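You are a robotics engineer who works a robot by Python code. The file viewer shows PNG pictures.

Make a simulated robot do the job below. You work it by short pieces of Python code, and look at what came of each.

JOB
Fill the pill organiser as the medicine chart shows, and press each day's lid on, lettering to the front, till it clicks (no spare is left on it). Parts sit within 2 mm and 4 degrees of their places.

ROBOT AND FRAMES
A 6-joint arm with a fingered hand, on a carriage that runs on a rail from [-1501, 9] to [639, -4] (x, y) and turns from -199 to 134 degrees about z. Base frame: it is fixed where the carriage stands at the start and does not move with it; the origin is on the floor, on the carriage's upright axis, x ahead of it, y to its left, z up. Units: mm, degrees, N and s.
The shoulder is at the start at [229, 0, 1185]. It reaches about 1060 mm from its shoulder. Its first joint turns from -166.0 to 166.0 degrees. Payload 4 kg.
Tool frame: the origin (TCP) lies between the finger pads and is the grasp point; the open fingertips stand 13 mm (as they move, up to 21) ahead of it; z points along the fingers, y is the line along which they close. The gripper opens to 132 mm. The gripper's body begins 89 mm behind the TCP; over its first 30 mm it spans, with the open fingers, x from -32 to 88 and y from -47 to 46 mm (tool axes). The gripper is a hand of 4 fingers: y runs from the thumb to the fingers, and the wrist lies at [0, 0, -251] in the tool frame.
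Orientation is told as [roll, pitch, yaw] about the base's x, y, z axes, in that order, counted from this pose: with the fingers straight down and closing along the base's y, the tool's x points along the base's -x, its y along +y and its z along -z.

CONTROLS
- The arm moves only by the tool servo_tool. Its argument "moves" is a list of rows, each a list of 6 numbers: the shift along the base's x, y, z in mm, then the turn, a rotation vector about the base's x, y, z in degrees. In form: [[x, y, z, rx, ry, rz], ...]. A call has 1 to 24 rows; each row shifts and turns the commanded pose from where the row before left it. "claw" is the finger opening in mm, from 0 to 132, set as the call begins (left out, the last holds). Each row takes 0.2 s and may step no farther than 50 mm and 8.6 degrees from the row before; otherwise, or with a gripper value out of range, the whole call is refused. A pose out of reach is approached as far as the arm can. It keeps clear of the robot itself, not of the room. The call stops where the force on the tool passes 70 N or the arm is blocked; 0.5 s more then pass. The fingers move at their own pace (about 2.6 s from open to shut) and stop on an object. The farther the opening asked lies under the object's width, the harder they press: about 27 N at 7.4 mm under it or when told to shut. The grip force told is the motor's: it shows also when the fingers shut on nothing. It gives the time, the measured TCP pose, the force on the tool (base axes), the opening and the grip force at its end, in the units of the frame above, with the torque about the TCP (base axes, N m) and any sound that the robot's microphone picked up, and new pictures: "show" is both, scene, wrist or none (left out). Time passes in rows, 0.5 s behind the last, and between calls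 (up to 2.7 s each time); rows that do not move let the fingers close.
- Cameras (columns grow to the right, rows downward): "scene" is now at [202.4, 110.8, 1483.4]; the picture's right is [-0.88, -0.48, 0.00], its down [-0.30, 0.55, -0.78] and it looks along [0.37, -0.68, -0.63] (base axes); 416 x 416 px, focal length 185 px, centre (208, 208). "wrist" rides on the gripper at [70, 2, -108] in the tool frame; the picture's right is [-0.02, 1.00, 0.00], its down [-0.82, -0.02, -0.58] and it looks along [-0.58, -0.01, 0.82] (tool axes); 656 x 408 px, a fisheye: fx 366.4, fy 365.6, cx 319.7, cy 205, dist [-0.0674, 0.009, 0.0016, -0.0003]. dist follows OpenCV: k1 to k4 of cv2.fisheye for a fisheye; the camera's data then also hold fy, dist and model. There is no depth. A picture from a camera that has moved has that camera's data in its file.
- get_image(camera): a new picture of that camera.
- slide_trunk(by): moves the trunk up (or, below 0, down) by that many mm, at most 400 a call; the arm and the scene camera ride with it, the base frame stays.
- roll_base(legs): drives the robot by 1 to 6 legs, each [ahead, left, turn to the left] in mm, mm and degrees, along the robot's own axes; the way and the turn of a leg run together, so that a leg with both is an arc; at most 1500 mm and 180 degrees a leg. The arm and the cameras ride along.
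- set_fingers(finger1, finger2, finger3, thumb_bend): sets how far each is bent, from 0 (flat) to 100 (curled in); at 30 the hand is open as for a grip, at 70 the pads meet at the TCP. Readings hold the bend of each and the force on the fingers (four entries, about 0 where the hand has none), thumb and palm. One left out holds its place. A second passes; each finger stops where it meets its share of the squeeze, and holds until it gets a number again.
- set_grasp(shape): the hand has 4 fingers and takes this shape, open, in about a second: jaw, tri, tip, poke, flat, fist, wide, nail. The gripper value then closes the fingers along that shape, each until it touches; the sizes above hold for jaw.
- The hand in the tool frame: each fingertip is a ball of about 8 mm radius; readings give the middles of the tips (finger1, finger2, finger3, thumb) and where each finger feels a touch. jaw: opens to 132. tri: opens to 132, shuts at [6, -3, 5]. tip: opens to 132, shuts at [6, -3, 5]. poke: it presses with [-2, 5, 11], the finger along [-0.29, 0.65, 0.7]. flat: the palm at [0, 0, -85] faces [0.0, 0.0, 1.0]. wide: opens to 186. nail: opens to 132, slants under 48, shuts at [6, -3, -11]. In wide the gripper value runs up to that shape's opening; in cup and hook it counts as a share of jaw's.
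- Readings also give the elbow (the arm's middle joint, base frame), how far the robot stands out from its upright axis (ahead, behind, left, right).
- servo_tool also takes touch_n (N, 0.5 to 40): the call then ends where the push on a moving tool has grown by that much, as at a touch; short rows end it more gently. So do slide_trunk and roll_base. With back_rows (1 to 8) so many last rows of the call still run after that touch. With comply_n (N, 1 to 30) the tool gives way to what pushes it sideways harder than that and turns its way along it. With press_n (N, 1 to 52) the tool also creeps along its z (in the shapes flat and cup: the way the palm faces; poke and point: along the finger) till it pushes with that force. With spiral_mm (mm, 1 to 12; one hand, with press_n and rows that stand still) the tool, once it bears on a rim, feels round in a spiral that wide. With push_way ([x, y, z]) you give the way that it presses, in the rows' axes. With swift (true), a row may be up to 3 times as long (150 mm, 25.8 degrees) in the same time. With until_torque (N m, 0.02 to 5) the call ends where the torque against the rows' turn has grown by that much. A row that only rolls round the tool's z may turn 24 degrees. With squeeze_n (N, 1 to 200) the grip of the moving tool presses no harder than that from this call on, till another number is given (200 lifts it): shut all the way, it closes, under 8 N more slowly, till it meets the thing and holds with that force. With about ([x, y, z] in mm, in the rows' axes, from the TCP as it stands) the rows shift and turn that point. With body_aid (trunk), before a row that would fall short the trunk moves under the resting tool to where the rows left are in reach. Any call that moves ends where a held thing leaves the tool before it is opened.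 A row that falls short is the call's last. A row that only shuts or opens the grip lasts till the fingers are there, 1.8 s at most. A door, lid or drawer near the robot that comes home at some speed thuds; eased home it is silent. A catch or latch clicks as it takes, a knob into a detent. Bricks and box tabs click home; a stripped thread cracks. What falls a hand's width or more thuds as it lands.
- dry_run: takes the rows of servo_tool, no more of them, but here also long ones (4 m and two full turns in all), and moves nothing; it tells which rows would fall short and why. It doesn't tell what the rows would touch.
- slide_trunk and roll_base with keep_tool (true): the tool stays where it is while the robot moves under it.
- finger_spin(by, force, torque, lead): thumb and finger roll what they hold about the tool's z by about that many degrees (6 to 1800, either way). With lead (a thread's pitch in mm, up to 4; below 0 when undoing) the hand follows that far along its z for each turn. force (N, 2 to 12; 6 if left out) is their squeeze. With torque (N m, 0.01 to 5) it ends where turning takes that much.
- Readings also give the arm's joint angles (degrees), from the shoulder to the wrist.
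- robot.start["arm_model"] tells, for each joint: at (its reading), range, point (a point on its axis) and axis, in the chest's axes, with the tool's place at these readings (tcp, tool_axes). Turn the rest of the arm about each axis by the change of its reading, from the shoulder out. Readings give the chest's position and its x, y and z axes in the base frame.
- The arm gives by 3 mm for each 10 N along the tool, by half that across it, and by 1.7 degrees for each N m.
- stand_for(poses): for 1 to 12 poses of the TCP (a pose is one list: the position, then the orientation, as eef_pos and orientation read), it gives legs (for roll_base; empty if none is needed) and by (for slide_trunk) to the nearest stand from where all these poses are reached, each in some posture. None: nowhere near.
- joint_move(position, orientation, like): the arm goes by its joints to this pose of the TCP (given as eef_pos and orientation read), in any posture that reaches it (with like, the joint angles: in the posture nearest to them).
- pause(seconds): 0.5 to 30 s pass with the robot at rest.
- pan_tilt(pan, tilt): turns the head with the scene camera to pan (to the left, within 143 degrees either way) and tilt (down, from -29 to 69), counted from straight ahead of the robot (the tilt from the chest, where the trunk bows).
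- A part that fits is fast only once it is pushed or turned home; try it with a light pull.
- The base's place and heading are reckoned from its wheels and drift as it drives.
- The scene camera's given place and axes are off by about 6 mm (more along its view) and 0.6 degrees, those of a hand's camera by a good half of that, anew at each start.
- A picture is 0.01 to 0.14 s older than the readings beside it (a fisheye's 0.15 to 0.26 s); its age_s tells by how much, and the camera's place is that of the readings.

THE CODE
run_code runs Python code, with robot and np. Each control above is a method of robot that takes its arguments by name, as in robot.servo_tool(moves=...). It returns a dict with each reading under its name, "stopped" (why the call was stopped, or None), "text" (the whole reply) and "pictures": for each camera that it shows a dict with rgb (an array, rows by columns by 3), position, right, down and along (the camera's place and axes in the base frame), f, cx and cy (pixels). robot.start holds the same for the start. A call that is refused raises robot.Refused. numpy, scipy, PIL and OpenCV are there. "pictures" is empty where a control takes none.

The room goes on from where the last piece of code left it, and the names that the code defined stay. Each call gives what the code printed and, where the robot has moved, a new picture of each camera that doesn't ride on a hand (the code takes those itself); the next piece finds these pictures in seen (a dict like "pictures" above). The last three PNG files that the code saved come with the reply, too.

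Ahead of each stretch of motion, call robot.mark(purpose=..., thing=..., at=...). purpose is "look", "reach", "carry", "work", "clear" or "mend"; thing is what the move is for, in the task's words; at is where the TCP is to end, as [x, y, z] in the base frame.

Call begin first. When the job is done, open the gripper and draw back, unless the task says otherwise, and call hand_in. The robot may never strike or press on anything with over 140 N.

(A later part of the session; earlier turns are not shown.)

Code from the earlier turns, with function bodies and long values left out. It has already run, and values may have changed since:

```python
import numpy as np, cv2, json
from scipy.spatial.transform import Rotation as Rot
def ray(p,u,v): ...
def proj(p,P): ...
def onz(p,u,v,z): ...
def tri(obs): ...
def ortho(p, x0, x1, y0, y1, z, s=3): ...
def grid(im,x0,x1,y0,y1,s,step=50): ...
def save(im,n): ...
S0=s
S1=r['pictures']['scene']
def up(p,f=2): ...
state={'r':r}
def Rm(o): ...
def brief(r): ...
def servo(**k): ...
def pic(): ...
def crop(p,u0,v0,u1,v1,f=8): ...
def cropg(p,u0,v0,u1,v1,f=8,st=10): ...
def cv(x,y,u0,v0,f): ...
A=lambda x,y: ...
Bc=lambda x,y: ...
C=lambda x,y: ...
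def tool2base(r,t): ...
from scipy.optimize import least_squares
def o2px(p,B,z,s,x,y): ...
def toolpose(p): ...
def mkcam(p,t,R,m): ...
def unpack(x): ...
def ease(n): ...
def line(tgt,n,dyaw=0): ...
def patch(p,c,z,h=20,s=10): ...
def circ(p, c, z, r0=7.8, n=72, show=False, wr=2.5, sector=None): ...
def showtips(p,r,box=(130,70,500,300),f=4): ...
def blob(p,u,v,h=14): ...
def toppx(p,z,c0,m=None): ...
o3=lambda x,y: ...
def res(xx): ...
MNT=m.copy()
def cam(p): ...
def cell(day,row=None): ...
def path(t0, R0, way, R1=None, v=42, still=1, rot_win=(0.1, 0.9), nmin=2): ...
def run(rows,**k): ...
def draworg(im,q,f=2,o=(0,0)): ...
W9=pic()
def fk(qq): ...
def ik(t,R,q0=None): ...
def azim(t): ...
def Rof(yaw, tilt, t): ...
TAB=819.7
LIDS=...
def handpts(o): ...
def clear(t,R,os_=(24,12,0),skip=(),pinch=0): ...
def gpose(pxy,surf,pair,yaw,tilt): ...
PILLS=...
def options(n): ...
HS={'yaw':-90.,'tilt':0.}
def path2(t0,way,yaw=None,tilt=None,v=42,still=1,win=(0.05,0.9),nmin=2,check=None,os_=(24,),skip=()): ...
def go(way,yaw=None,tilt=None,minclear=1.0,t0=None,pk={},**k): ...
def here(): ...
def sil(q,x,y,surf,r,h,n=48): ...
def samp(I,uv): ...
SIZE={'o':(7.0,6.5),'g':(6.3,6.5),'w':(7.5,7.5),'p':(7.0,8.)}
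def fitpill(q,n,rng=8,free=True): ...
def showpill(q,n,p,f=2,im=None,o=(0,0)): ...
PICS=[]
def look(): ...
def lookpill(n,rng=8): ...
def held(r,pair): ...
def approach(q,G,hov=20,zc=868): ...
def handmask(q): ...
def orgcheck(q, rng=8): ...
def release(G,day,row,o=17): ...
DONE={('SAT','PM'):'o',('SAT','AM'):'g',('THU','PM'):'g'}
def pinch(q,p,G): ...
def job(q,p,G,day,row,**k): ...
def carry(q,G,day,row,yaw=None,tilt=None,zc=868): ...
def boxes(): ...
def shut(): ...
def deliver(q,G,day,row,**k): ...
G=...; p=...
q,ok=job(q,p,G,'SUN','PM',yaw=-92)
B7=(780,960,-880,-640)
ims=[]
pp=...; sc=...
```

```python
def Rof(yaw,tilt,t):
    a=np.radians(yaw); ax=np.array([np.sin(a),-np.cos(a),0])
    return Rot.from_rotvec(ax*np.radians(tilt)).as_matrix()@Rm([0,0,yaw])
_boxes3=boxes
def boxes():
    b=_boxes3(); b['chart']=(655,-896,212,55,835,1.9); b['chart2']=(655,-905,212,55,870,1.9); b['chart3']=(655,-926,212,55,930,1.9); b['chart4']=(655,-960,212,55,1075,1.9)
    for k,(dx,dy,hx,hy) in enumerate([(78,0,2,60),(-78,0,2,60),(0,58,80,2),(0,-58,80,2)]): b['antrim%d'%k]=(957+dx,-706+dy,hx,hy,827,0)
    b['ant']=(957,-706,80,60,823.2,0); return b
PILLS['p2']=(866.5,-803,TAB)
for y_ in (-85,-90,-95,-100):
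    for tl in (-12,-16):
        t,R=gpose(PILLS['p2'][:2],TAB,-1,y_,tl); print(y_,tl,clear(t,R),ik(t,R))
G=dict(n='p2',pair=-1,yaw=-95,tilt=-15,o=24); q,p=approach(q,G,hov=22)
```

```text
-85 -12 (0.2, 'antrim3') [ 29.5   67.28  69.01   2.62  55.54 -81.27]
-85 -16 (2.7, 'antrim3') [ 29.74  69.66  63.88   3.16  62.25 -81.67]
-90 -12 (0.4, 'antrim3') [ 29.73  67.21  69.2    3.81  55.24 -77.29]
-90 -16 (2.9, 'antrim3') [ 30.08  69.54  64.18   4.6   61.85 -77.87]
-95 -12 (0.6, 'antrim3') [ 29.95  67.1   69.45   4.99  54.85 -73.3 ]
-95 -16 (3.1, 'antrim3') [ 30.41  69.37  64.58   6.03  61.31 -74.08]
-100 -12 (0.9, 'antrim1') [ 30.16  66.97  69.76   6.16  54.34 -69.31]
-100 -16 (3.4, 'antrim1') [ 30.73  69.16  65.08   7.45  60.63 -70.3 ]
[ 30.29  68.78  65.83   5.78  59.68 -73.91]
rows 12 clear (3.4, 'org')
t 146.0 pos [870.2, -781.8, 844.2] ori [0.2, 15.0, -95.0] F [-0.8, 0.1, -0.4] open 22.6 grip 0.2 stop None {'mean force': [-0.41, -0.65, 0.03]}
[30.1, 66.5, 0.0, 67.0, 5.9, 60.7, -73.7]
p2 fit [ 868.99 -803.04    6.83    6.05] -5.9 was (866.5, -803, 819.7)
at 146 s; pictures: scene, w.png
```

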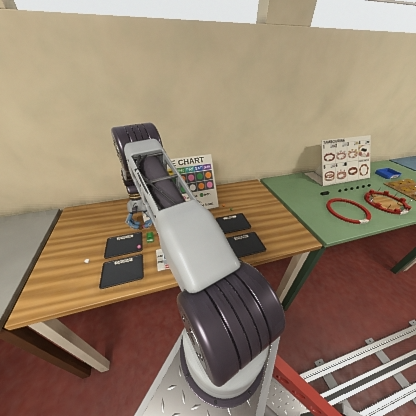

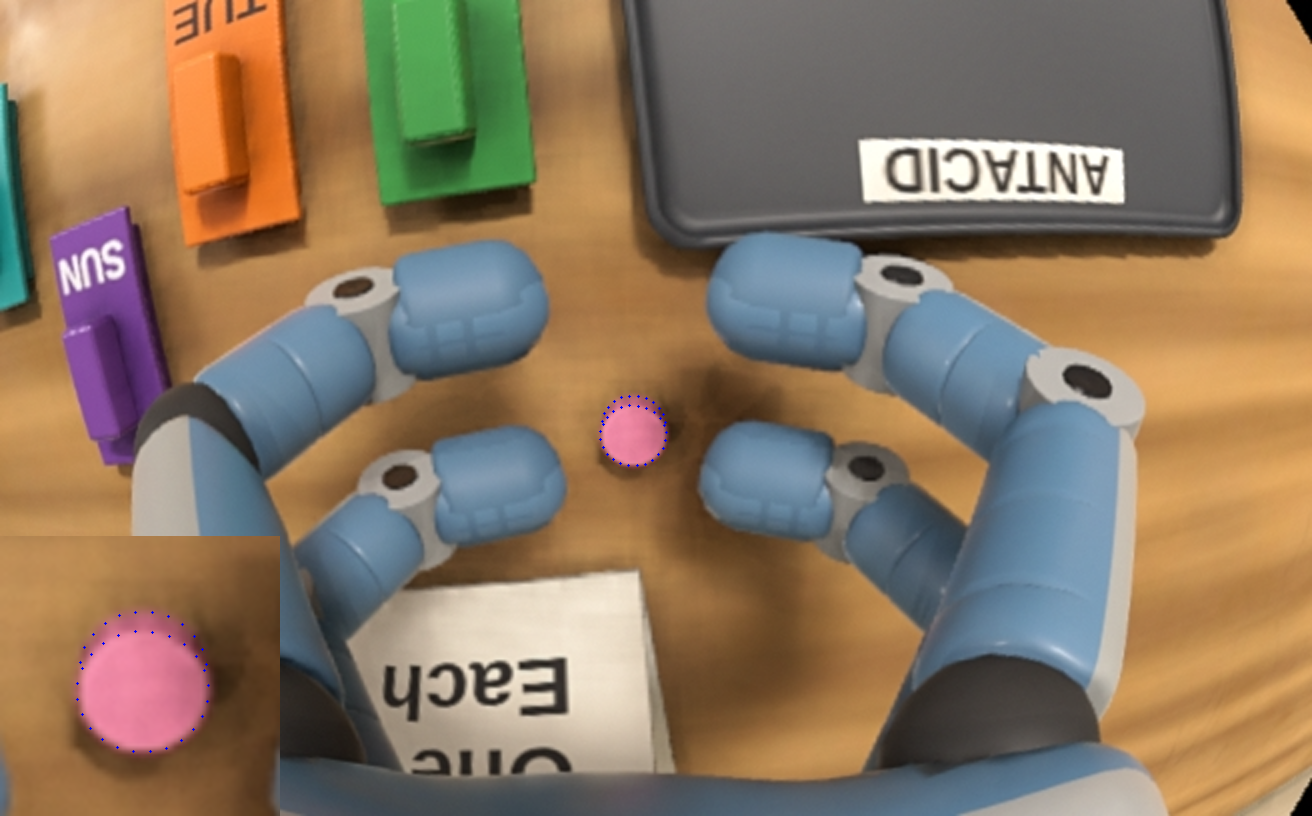

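```python
qp2=q
q,ok=job(q,p,G,'FRI','AM',yaw=-91); print(ok,len(DONE))
```

```text
step [  0.01  -0.48 -21.41] clear (2.2, 'antrim1')
t 147.9 pos [869.9, -782.5, 822.9] ori [0.2, 14.8, -95.0] F [0.3, -0.3, 2.2] open 24.3 grip 0.1 stop stopped in row 6: the force on the tool changed by as much as was asked; the commanded pose now lies on the row's line, as far along as the tool got {}
[0.1, 1.0, 1.3, 0.0, 0.1, 0.0] [None, [-22.7, 14.9, -2.5], [-22.7, -15.7, -2.8], None]
t 149.8 pos [870.0, -783.5, 823.2] ori [0.2, 14.9, -95.0] F [0.2, -0.2, 1.1] open 3.5 grip 7.0 stop None {}
[0.1, 4.5, 4.5, 0.1, 0.1, 0.0] [None, [-17.6, 6.4, -9.7], [-17.7, -7.3, -9.0], None]
rows 11 lead 40 clear (10.7, 'THUh') (5.2, 'org') [ 51.1   45.33 118.28  -2.57  31.35 -92.8 ]
t 153.0 pos [634.3, -571.4, 860.9] ori [0.2, 14.8, -90.9] F [0.3, 1.2, -0.4] open 3.4 grip 6.9 stop None {'mean force': [-0.02, -0.27, 0.39]}
[0.0, 4.5, 4.6, 0.0, 0.0, 0.1] [None, [-17.5, 7.9, -8.4], [-18.4, -6.8, -8.5], None] [51.2, 45.3, 0.0, 118.6, -2.2, 30.9, -93.3]
tip [ 633.78 -591.19  867.05] cell [ 634.09 -591.3 ] held True org shift [-0.75  0.25 50.76]
t 154.0 pos [634.4, -571.6, 861.0] ori [0.2, 14.8, -90.9] F [0.0, -0.4, -0.8] open 16.0 grip 0.0 stop None {'mean force': [0.05, -0.05, -0.09]}
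True 14
at 154 s; pictures: scene, a.png, b.png
```

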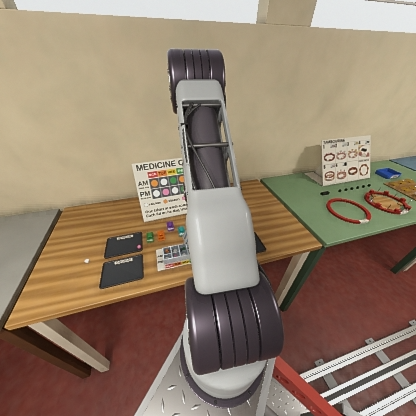

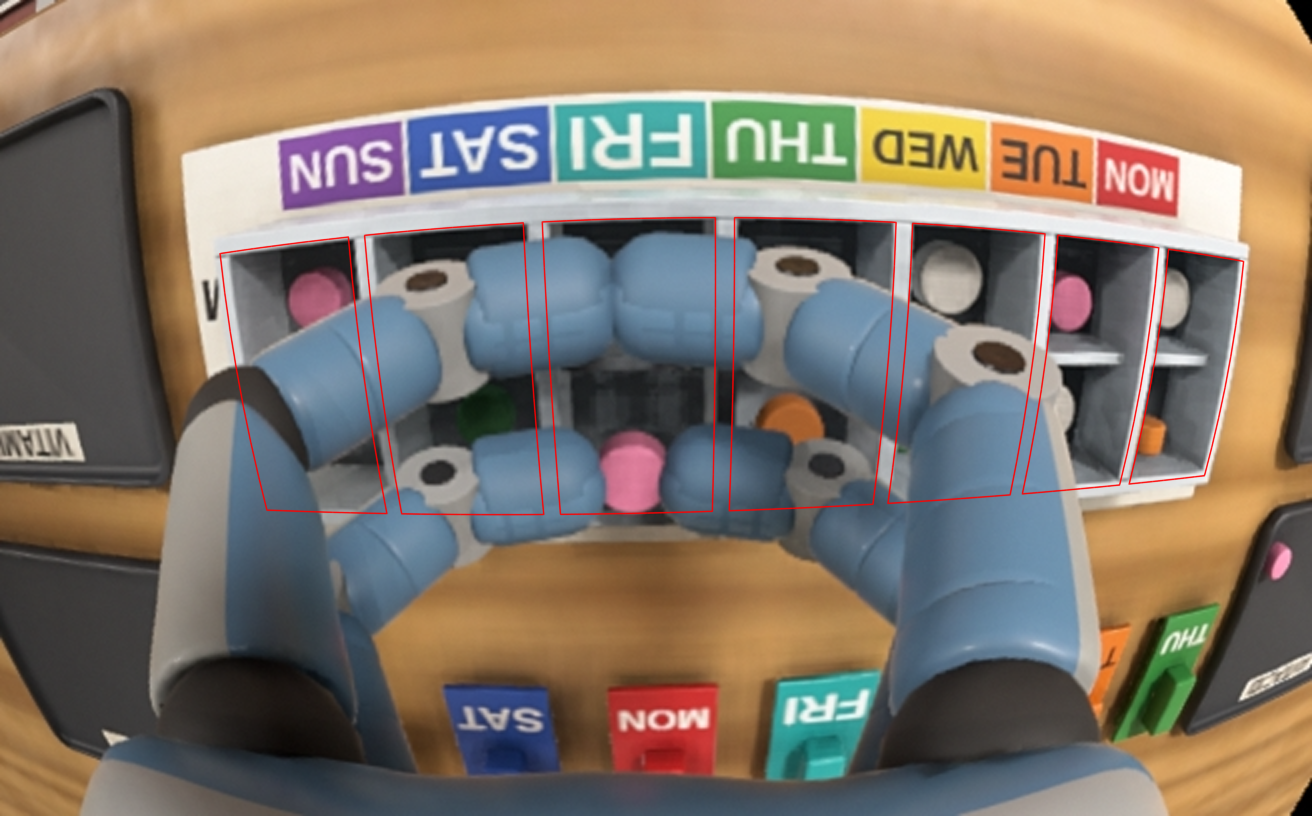

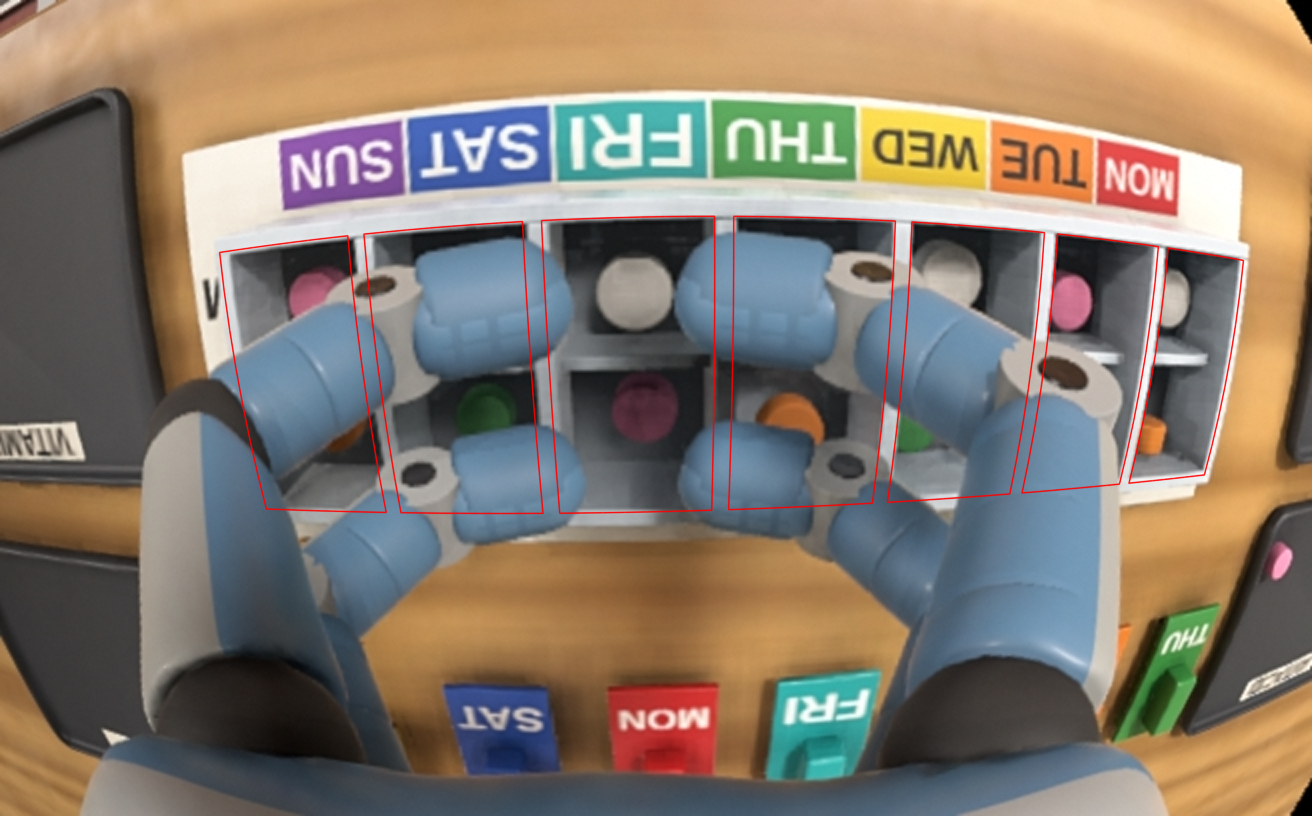

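```python
CS=[cam(p) for p in PICS]
for i,c in enumerate(CS): print(i,c['t'].round(0),end='; ')
def near(t): return int(np.argmin([np.linalg.norm(c['t']-t) for c in CS]))
def zoom(c,P,h=40,f=6):
    u,v=proj(c,P); u0=int(np.clip(u-h,0,656-2*h)); v0=int(np.clip(v-h,0,408-2*h)); return cropg(c,u0,v0,u0+2*h,v0+2*h,f,10)
iS=[near([596.9,-611.4,859.8]),near([560.5,-608,852.8]),near([670.5,-582,853.5])]; iM=[near([771.3,-612.4,854.4])+0,near([768.5,-545.8,856.2]),len(CS)-1]
print(iS,iM)
save(np.vstack([np.hstack([zoom(CS[i],[604,-565,838],38) for i in iS]),np.hstack([zoom(CS[i+k],[771,-598,838],38) for i,k in zip(iM,(1 if np.linalg.norm(CS[iM[0]+1]['t']-CS[iM[0]]['t'])<2 else 0,0,0))])]),'a.png')
```

```text
0 [ 583. -672.  842.]; 1 [ 582. -670.  823.]; 2 [ 597. -611.  859.]; 3 [ 597. -611.  860.]; 4 [ 439. -675.  838.]; 5 [ 439. -672.  821.]; 6 [ 671. -582.  853.]; 7 [ 671. -582.  853.]; 8 [ 688. -498.  838.]; 9 [ 689. -498.  820.]; 10 [ 635. -581.  854.]; 11 [ 635. -581.  854.]; 12 [ 635. -581.  854.]; 13 [ 635. -581.  854.]; 14 [ 285. -565.  837.]; 15 [ 280. -562.  817.]; 16 [ 560. -608.  852.]; 17 [ 560. -608.  853.]; 18 [ 268. -746.  837.]; 19 [ 268. -745.  816.]; 20 [ 702. -612.  855.]; 21 [ 702. -612.  855.]; 22 [ 728. -677.  843.]; 23 [ 730. -676.  824.]; 24 [ 667. -618.  859.]; 25 [ 667. -617.  860.]; 26 [ 515. -812.  836.]; 27 [ 516. -813.  816.]; 28 [ 771. -612.  854.]; 29 [ 771. -612.  854.]; 30 [ 924. -579.  840.]; 31 [ 925. -578.  820.]; 32 [ 924. -577.  819.]; 33 [ 925. -577.  823.]; 34 [ 769. -546.  856.]; 35 [ 769. -546.  857.]; 36 [ 891. -460.  835.]; 37 [ 891. -456.  817.]; 38 [ 703. -543.  853.]; 39 [ 703. -543.  853.]; 40 [1071. -468.  838.]; 41 [1071. -465.  817.]; 42 [ 736. -544.  854.]; 43 [ 736. -544.  854.]; 44 [1105. -552.  837.]; 45 [1105. -550.  815.];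 46 [ 739. -611.  855.]; 47 [ 740. -611.  855.]; 48 [1081. -807.  838.]; 49 [1082. -810.  816.]; 50 [ 564. -578.  853.]; 51 [ 564. -579.  853.]; 52 [ 871. -781.  844.]; 53 [ 870. -783.  823.]; 54 [ 634. -571.  861.]; 55 [ 634. -572.  861.]; [3, 16, 7] [29, 34, 55]
at 154 s; pictures: a.png
```

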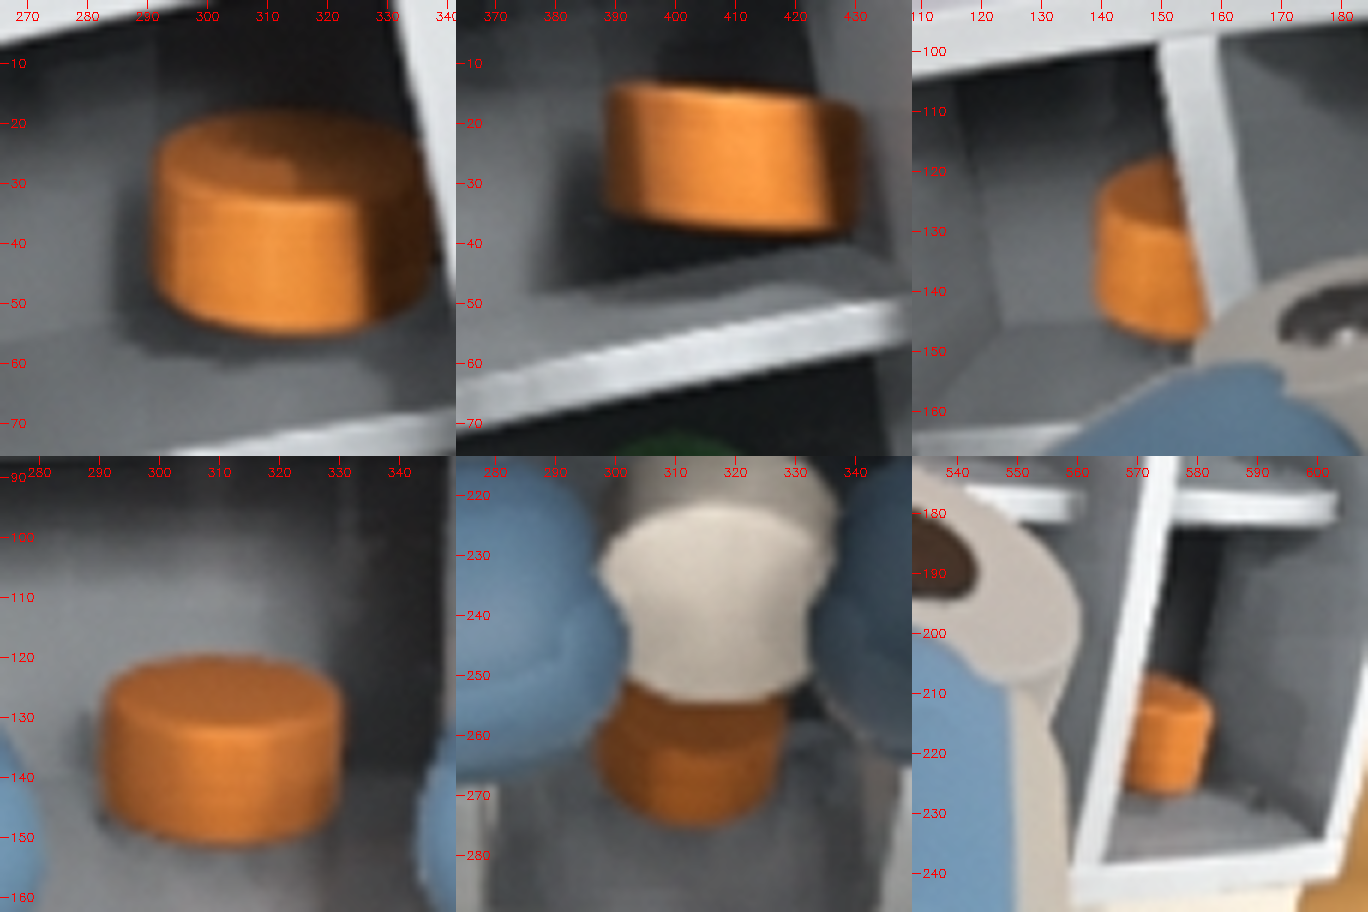

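```python
print('SAT PM',tri([(CS[3],314.5,36.5),(CS[16],409.7,26),(cam(W9),324.7,204.7)]))
print('MON AM',tri([(CS[29],310.5,135.5),(CS[35],312,259)]))
print('flat white FRI PM top',tri([(CS[13],312.7,116.7),(CS[55],317.2,146.7),(CS[25],204.2,31),(CS[21],138.7,52.5)]))
print('divider',tri([(CS[55],316,181.7),(CS[13],314,158.2)]))
for i in (29,35,55): print(i,[onz(CS[i],u,v,846).round(1) for u,v in {29:[(308,81)],35:[(312,233)],55:[(316,181.7)]}[i]])
Bl=(760,880,-770,-670)
ims=[]
for z in (827,848):
    ims.append(np.hstack([grid(ortho(CS[i],*Bl,z,3.7),*Bl,3.7,10) for i in (52,29,35)]))
save(np.vstack(ims),'a.png')
```

```text
SAT PM (array([ 605.92, -565.67,  839.65]), [array([-3.7, -1.8]), array([-0.2,  1.4]), array([2.9, 0.8])])
MON AM (array([ 770.68, -601.61,  839.05]), [array([ 1.7, -0.3]), array([-1.4,  0.2])])
flat white FRI PM top (array([ 635.08, -564.31,  838.19]), [array([1.3, 2.7]), array([-1.2,  0.2]), array([ 0.1, -2.8]), array([-0.3, -0.4])])
divider (array([ 634.69, -577.11,  844.74]), [array([ 0.3, -0. ]), array([-0.3,  0. ])])
29 [array([ 770. , -578.3,  846. ])]
35 [array([ 770.2, -579.3,  846. ])]
55 [array([ 634.6, -576.7,  846. ])]
at 154 s; pictures: a.png
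```

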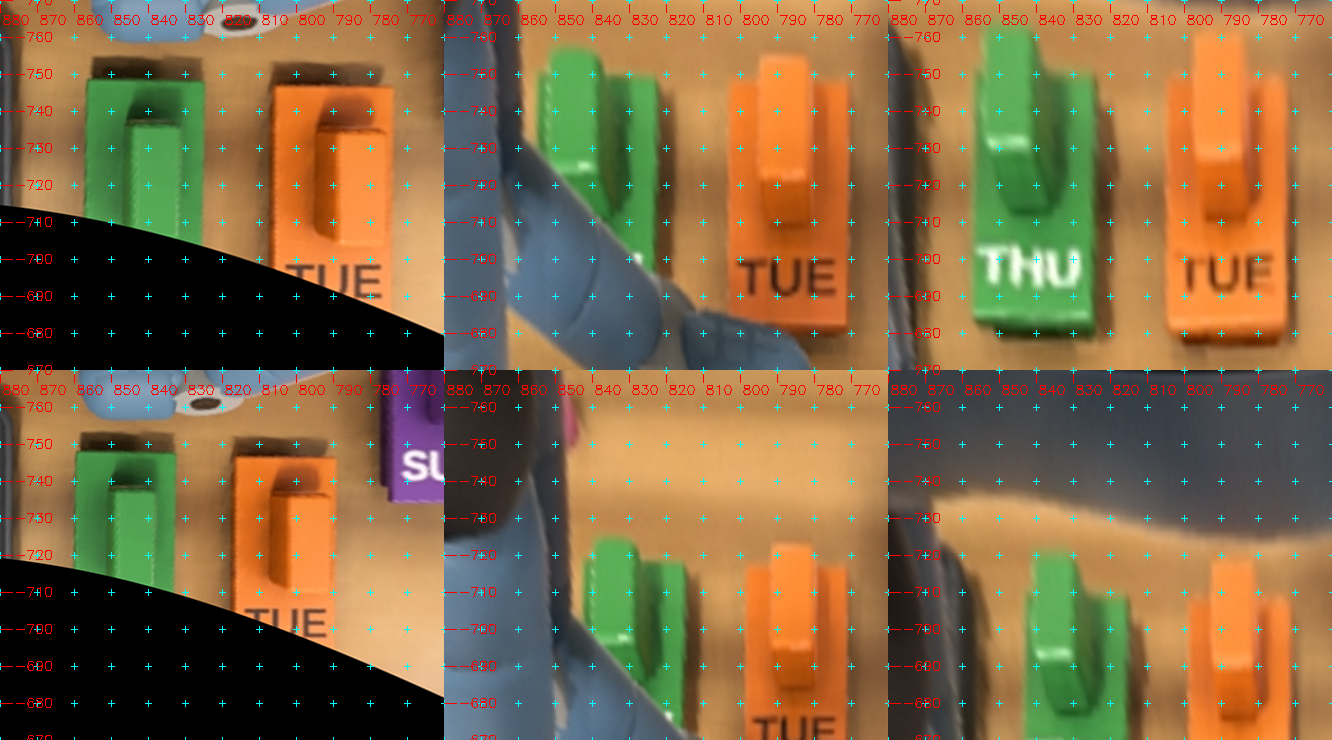

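```python
Rof_tool=Rof
def Rof_plane(yaw,tilt,t):
    a=np.radians(azim(t)); ax=np.array([np.sin(a),-np.cos(a),0])
    return Rot.from_rotvec(ax*np.radians(tilt)).as_matrix()@Rm([0,0,yaw])
def Rof(yaw,tilt,t): return Rof_tool(yaw,tilt,t) if tilt<0 else Rof_plane(yaw,tilt,t)
_handpts=handpts
VERT={'on':False}
def handpts(o):
    if o<48 and not VERT['on']: return _handpts(o)
    yt=o/2+8; P=[]
    for sx in (1,-1):
        for sy in (1,-1):
            ch=np.array([[18*sx,sy*yt,5],[18*sx,sy*yt,-16],[18*sx,sy*(yt+14),-46],[18*sx,sy*40,-95]])
            for a,b_,r_ in zip(ch[:-1],ch[1:],(8.3,9.5,12)):
                for u in np.linspace(0,1,5): P.append([*(a+(b_-a)*u),r_,sx])
    return np.array(P+[[70,0,-108,24,0],[70,30,-108,20,0],[70,-30,-108,20,0]])
_boxes4=boxes
def boxes():
    b=_boxes4()
    for n in LIDS:
        x,y,a=LIDS[n][:3]; z=LIDZ.get(n,827); b[n]=(x,y,16.2,32.7,z,a); b[n+'h']=(x,y-7,6,15,z+13,a)
    return b
LIDZ={}
def tippose(P,tip,yaw,tilt):
    t=np.array(P,float)
    for _ in range(3): R=Rof(yaw,tilt,t); t=P-R@tip
    return t,R
tipF1=np.array([18,37,5.])
T,R=tippose(np.array([604.5,-565.3,853.5]),tipF1,-98,18); print(T,ik(T,R))
for nm,tp in (('f2',[-18,37,5]),('f3',[-18,-37,5]),('th',[18,-37,5])): print(nm,T+R@tp)
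t0=q['t']; rows,info=path2(t0+[0,0,14],[t0+[-10,0,44],T+[0,0,34],T+[0,0,14]],-98,18,os_=(58,),win=(0.0,.85))
print(info['clear'],info['n'],[round(clear(a,b,(58,))[0]) for a,b in zip(info['pts'],info['Rs'])],[ik(a,b)[3:5].round(0) for a,b in zip(info['pts'],info['Rs'])])
```

```text
[ 566.09 -575.41  865.36] [ 61.    40.64 138.93  -0.03 -17.56 -98.04]
f2 [ 599.97 -599.27  864.51]
f3 [ 526.83 -588.49  867.72]
th [ 531.36 -554.51  856.7 ]
(4.4, 'org') 8 [3, 7, 19, 33, 34, 29, 20, 9, 5] [array([-2., 33.]), array([-2., 31.]), array([-2., 26.]), array([-1., 18.]), array([0., 9.]), array([-0., -2.]), array([ -0., -14.]), array([ -0., -15.]), array([ -0., -16.])]
at 154 s; pictures: none, as the robot has not moved
```

```python
robot.mark(purpose='mend',thing='orange vitamin tablet standing on edge in SAT PM',at=list(map(float,T)))
r=run([[0,0,14,0,0,0]]+rows,claw=58); HS['yaw']=-98; HS['tilt']=18; brief(r); print(r['fingertips'],r['joint angles'])
q=look(); im=draworg(up(q),q)
def mk(im,q,P,f=2,col=(255,0,255)):
    u=proj(q,P); cv2.drawMarker(im,tuple(((u+.5)*f).astype(int).tolist()),col,0,12,1)
mk(im,q,[605.9,-565.7,839.5]); mk(im,q,q['t']+q['R']@r['fingertips'][0],col=(0,255,255))
save(im,'w.png'); print(q['t']+q['R']@r['fingertips'][0], orgcheck(q))
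```

```text
t 156.3 pos [566.4, -574.7, 880.0] ori [-2.6, -17.8, -97.7] F [0.1, -0.8, -0.8] open 57.1 grip 0.1 stop None {'mean force': [0.14, -0.27, 0.09]}
[[18.4, 37.1, -3.6], [-17.7, 36.5, -3.9], [-17.9, -36.2, -3.9], [18.3, -37.0, -4.8]] [61.0, 38.3, 0.0, 139.7, -0.1, -16.0, -97.9]
[ 605.99 -561.86  875.6 ] [ 0.75 -1.   57.05]
at 156 s; pictures: scene, w.png
```

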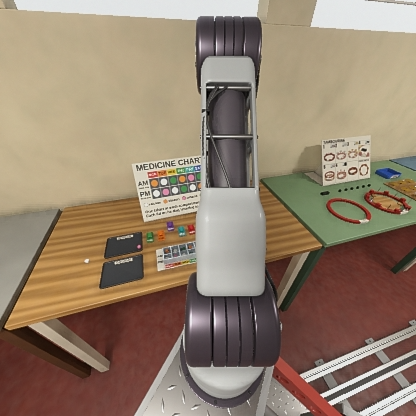

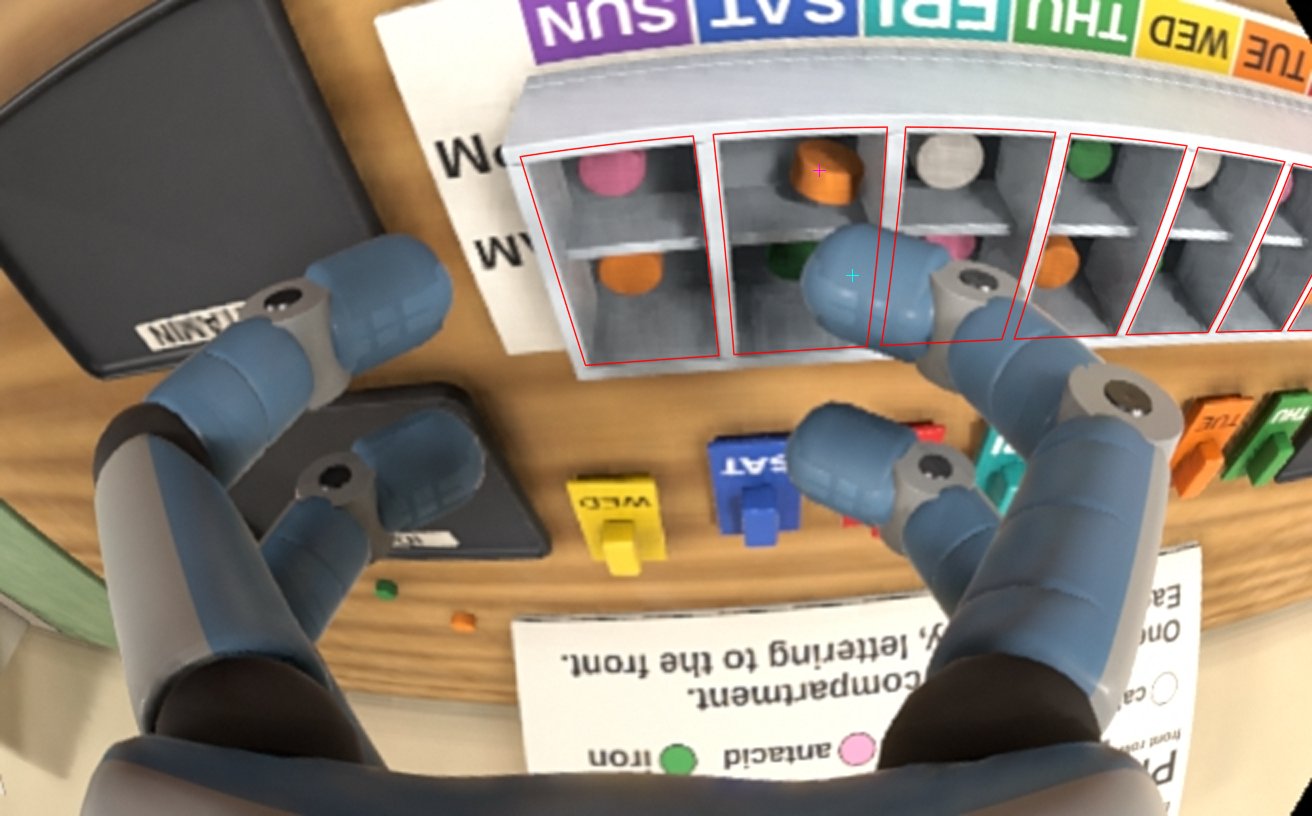

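```python
qs=q
def edgecyl(c,x,y,z,az,r=7.3,h=6.5,n=40):
    a=np.radians(az); u=np.array([np.sin(a),np.cos(a),0]); e=np.array([np.cos(a),-np.sin(a),0]); th=np.linspace(0,2*np.pi,n,endpoint=False)
    ring=r*(np.outer(np.cos(th),e)+np.outer(np.sin(th),[0,0,1])); P=np.array([x,y,z])
    return proj(c,np.vstack([P+u*h/2+ring,P-u*h/2+ring]))
def omask(c):
    hsv=cv2.cvtColor(c['rgb'],cv2.COLOR_RGB2HSV); return (hsv[...,0]<20)&(hsv[...,1]>140)&(hsv[...,2]>45)
def fitedge(views,x0):
    H=[]
    for c in views:
        u,v=proj(c,x0[:3]); m=omask(c).astype(np.uint8); n,l=cv2.connectedComponents(m); k=l[int(v),int(u)]
        pts=np.argwhere(l==k)[:,::-1]; D=np.stack([np.cos(np.arange(16)*np.pi/8),np.sin(np.arange(16)*np.pi/8)],1); H.append((D,(pts@D.T).max(0)+.3))
    def f(x):
        e=[]
        for i,(c,(D,hs)) in enumerate(zip(views,H)):
            e+=[((edgecyl(c,*x[:4])+x[4+2*i:6+2*i])@D.T).max(0)-hs,x[4+2*i:6+2*i]/2]
        return np.concatenate(e+[[(x[2]-839.3)/1]])
    s=least_squares(f,np.r_[x0,np.zeros(2*len(views))],loss='soft_l1'); return s.x,s.cost
print(fitedge([CS[16],qs,cam(W9)],np.array([606,-565.7,839.5,25])))
print(fitedge([CS[29],CS[35]],np.array([770.7,-601.6,839.5,0])))
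r=servo(moves=[[0,0,12,0,0,0]])
r=robot.set_grasp(shape='jaw'); state['r']=r; VERT['on']=True
r=servo(moves=[[0]*6],claw=58); brief(r); print(r['fingertips'])
q=look(); im=draworg(up(q),q); mk(im,q,[605.9,-565.7,839.5]); mk(im,q,q['t']+q['R']@r['fingertips'][0],col=(0,255,255)); save(im,'w.png')
```

```text
(array([ 606.57, -566.72,  837.38,   13.69,   -0.57,   -3.07,    2.89,    1.44,   -4.2 ,   -0.18]), np.float64(12.688421601080359))
(array([ 770.49, -602.9 ,  837.11,    4.76,   -1.28,   -0.98,    1.73,    0.55]), np.float64(4.433394556694347))
t 160.2 pos [566.1, -572.7, 890.2] ori [-2.5, -17.7, -97.7] F [0.4, -0.2, -1.4] open 57.6 grip 0.1 stop None {'mean force': [0.08, 0.22, -0.05]}
[[18.3, 37.2, 5.1], [-18.6, 36.3, 4.8], [-17.9, -35.8, 4.9], [18.0, -37.0, 5.1]]
at 160 s; pictures: scene, w.png
```

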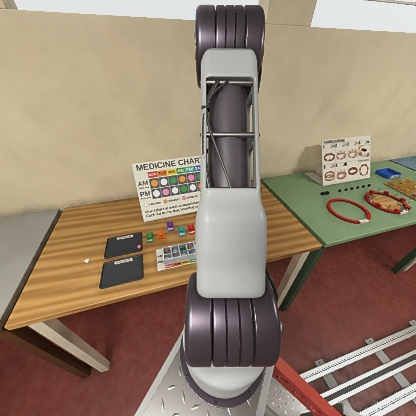

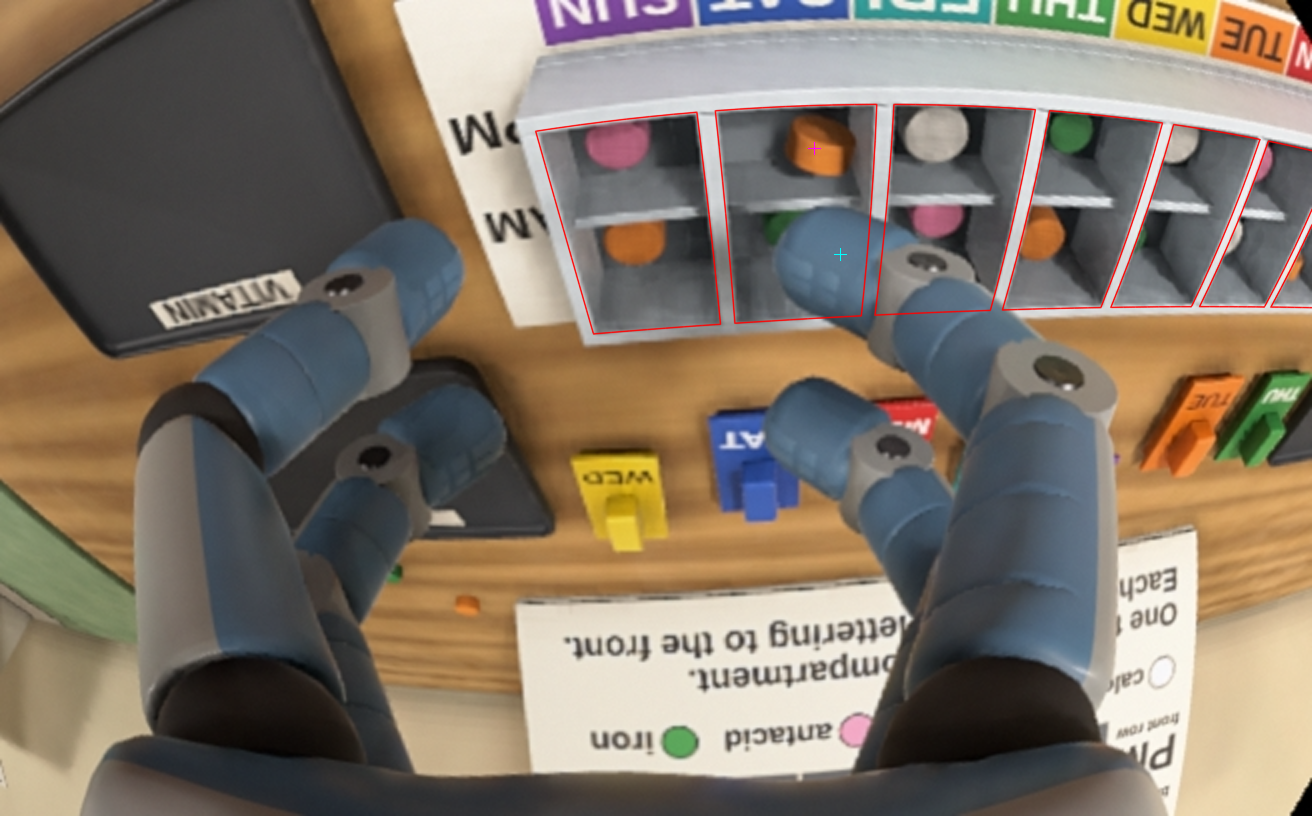

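```python
x,c_=fitedge([qs,q],np.array([607,-566,839,28])); print(x,c_)
q0=mkcam(q,np.zeros(3),np.eye(3),MNT)
for nm,u in (('dist',(463.2,130.7)),('mid',(529,186)),('distT',(171.5,143))):
    d=ray(q0,*u); print(nm,q0['position']+d*(26.5-q0['position'][0])/d[0])
im=cropg(q,340,40,480,180,7,10)
for u in edgecyl(q,*x[:4])+x[6:8]: cv2.circle(im,tuple(((u-[340,40]+.5)*7).astype(int).tolist()),1,(0,0,255),-1)
im=draworg(im,q,7,(340,40)); save(im,'a.png'); print(orgcheck(q),q['t'],q['t']+q['R']@[18,36.7,5])
```

```text
[ 607.69 -567.28  837.62   13.93    0.22    0.23   -0.53   -1.64] 4.119840231793667
dist [ 26.5   44.81 -15.66]
mid [ 26.5   51.8  -46.05]
distT [ 26.5  -40.23 -20.02]
[ 0.25  0.25 56.48] [ 565.93 -573.17  890.74] [ 604.06 -563.05  878.92]
at 160 s; pictures: a.png
```

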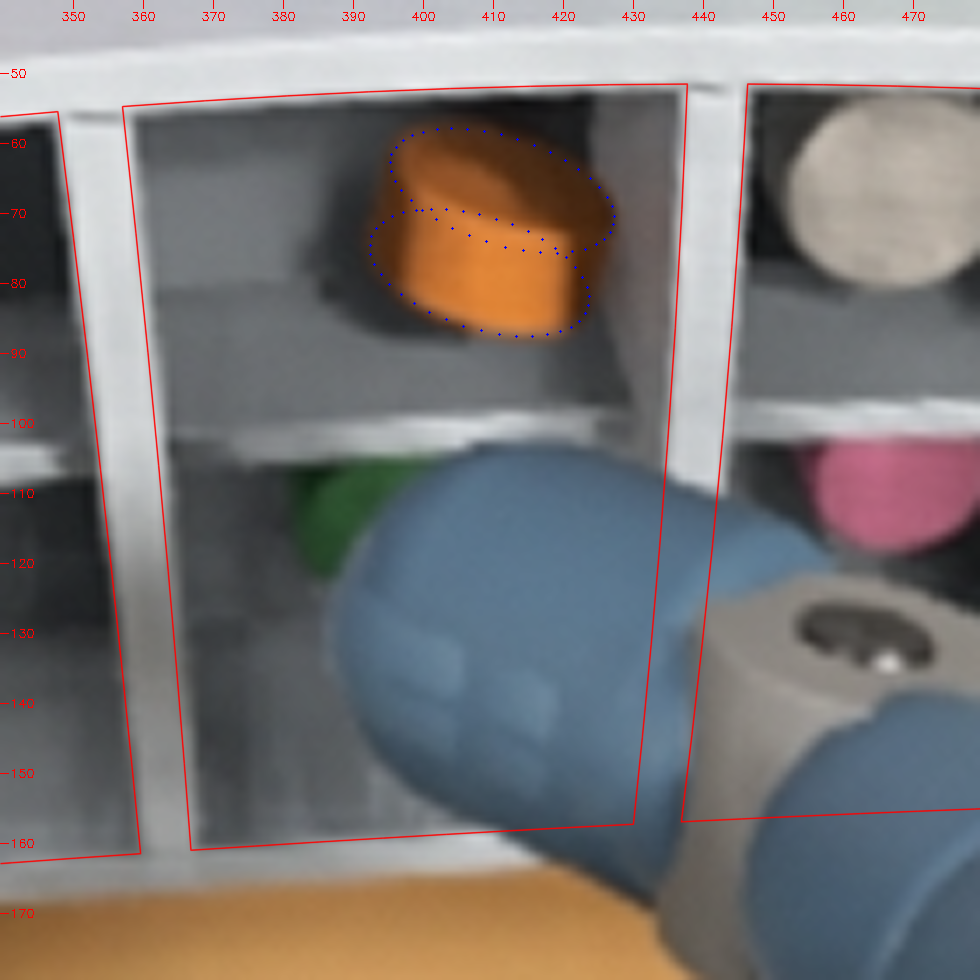

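```python
tip=q['t']+q['R']@[18,36.7,5]; d=np.array([604.6,-567.6,858.5])-tip
robot.mark(purpose='mend',thing='orange vitamin tablet standing on edge in SAT PM',at=list(map(float,q['t']+d+[0,0,-4])))
rows=[[d[0]*.6,d[1]*.6,d[2]*.4,0,0,0],[d[0]*.4,d[1]*.4,d[2]*.4,0,0,0],[0,0,d[2]*.2,0,0,0]]+[[0,0,-1,0,0,0]]*8
r=servo(moves=[[float(x) for x in a] for a in rows],touch_n=1.2); brief(r); print(r['finger forces'],r.get('touch'))
q=look(); print(q['t']+q['R']@[18,36.7,5]); save(draworg(cropg(q,300,60,500,220,6,10),q,6,(300,60)),'a.png')
```

```text
t 162.4 pos [566.4, -578.8, 868.5] ori [-2.5, -17.7, -97.8] F [-0.4, -0.6, 0.5] open 58.2 grip 0.0 stop stopped in row 7: the force on the tool changed by as much as was asked; the commanded pose now lies on the row's line, as far along as the tool got {}
[0.4, 0.1, 0.0, 0.0, 0.0, 0.0] [[17.7, 38.5, 13.9], None, None, None]
[ 604.2  -568.56  857.02]
at 162 s; pictures: scene, a.png
```

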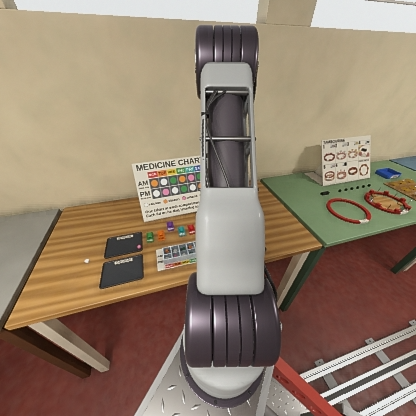

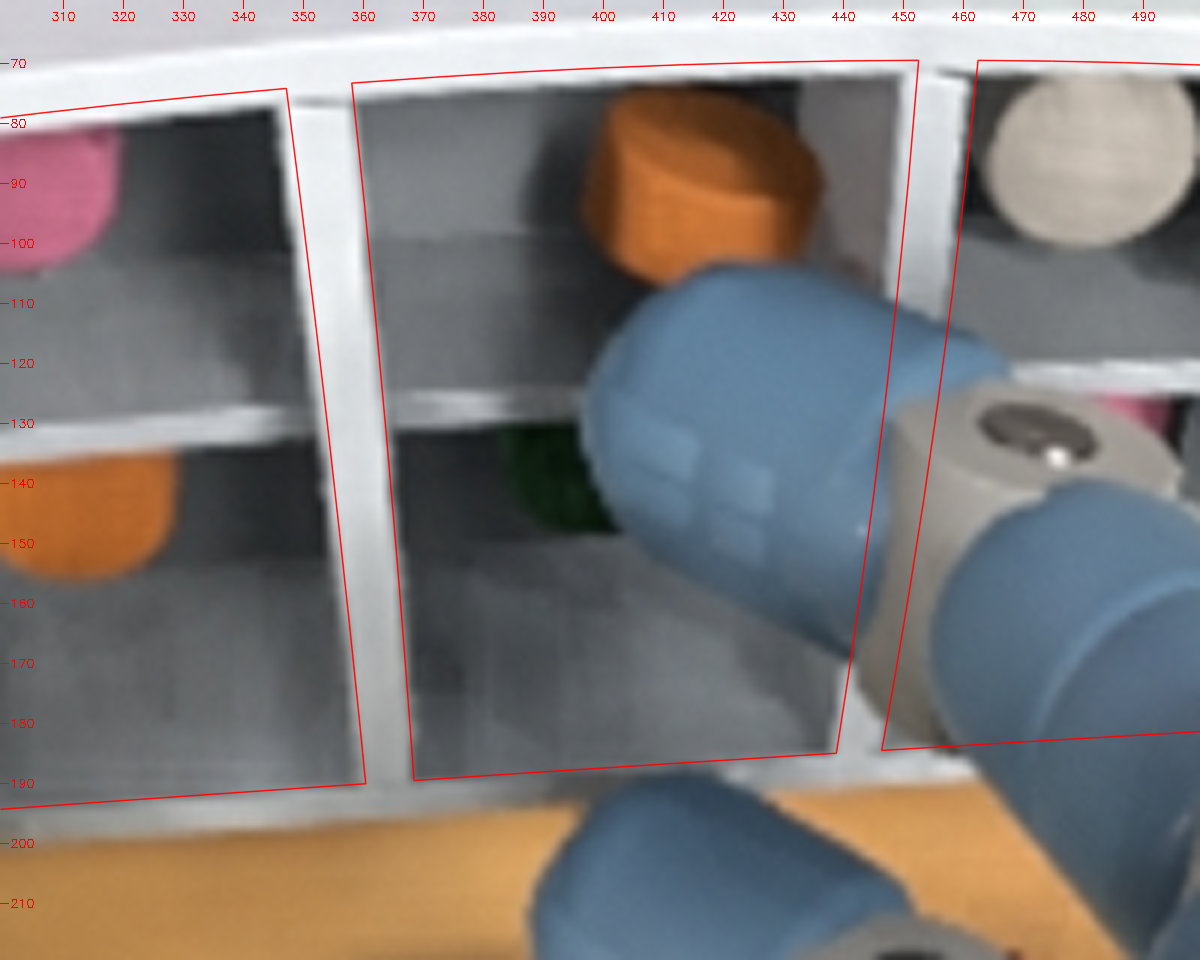

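```python
robot.mark(purpose='mend',thing='orange vitamin tablet standing on edge in SAT PM',at=list(map(float,q['t']+[-1,11,14])))
r=servo(moves=[[0,1,-1,0,0,0],[-.2,2.5,-.3,0,0,0],[-.3,3,0,0,0,0],[-.3,3,0,0,0,0],[-.2,1.5,0,0,0,0],[0,0,6,0,0,0],[0,-2,8,0,0,0],[0]*6]); brief(r); print(r['finger forces'],r.get('touch'))
q=look(); print(q['t']+q['R']@[18,36.7,5],orgcheck(q)); save(draworg(up(q),q),'a.png')
```

```text
t 164.2 pos [565.2, -568.0, 881.4] ori [-2.5, -17.7, -97.8] F [-0.5, -1.0, 0.6] open 57.8 grip 0.0 stop None {}
[0.0, 0.1, 0.0, 0.0, 0.0, 0.0] None
[ 603.17 -559.07  869.78] [ 3.   -4.5  24.94]
at 164 s; pictures: scene, a.png
```

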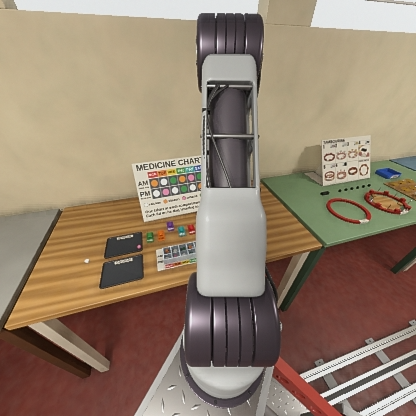

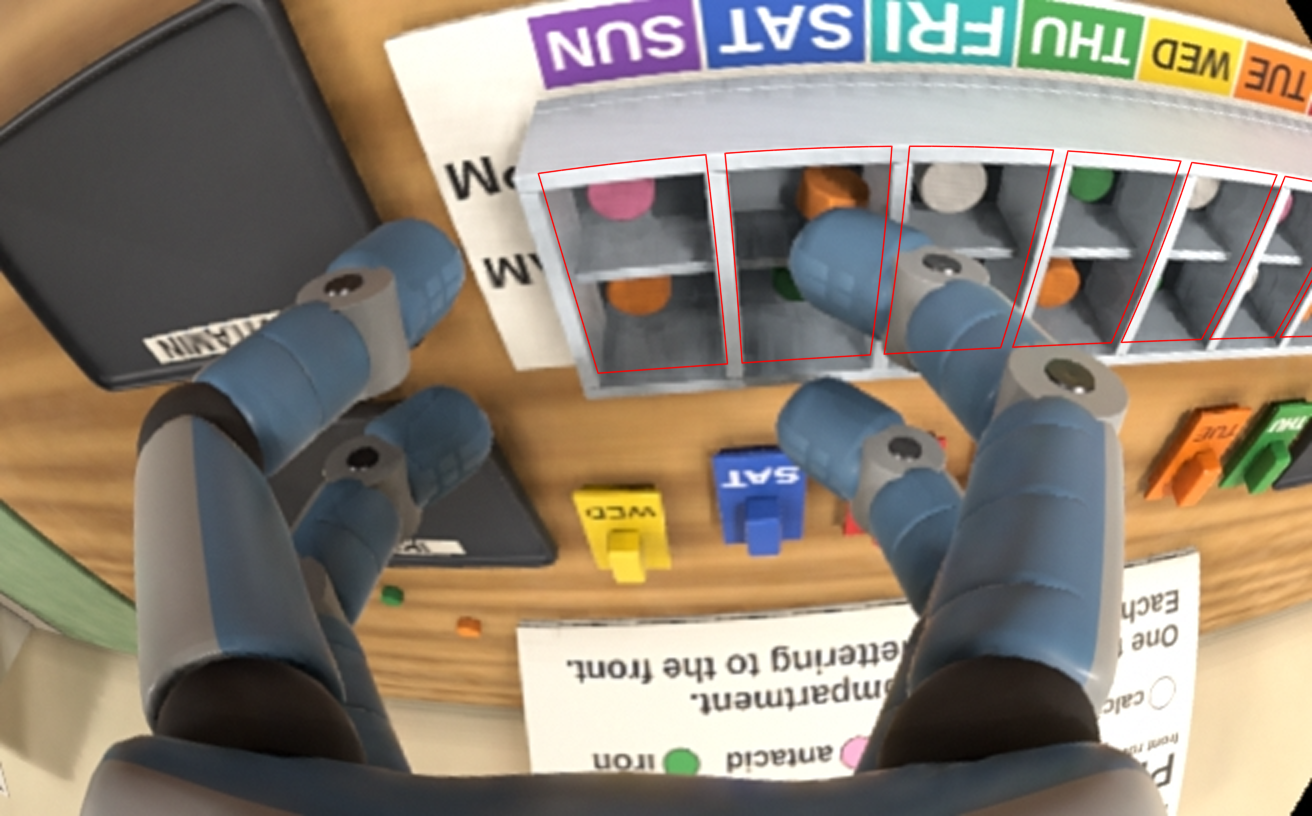

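```python
r=robot.pause(seconds=0.5); state['r']=r
q=look(); print(q['t']+q['R']@[18,36.7,5],orgcheck(q)); im=draworg(cropg(q,300,50,500,210,6,10),q,6,(300,50))
for u in edgecyl(q,607.7,-567.3,837.6,14): cv2.circle(im,tuple(((u-[300,50]+.5)*6).astype(int).tolist()),1,(0,0,255),-1)
for zz,col in ((845,(0,255,0)),(848,(255,255,0))):
    for xx in np.arange(556,650,3.): 
        u=proj(q,[xx,-576.6-(xx-668.6)*.01745+1.2,zz]); cv2.circle(im,tuple(((u-[300,50]+.5)*6).astype(int).tolist()),1,col,-1)
save(im,'a.png')
```

```text
[ 603.17 -559.07  869.73] [ 0.5  -0.5  57.48]
at 165 s; pictures: scene, a.png
```

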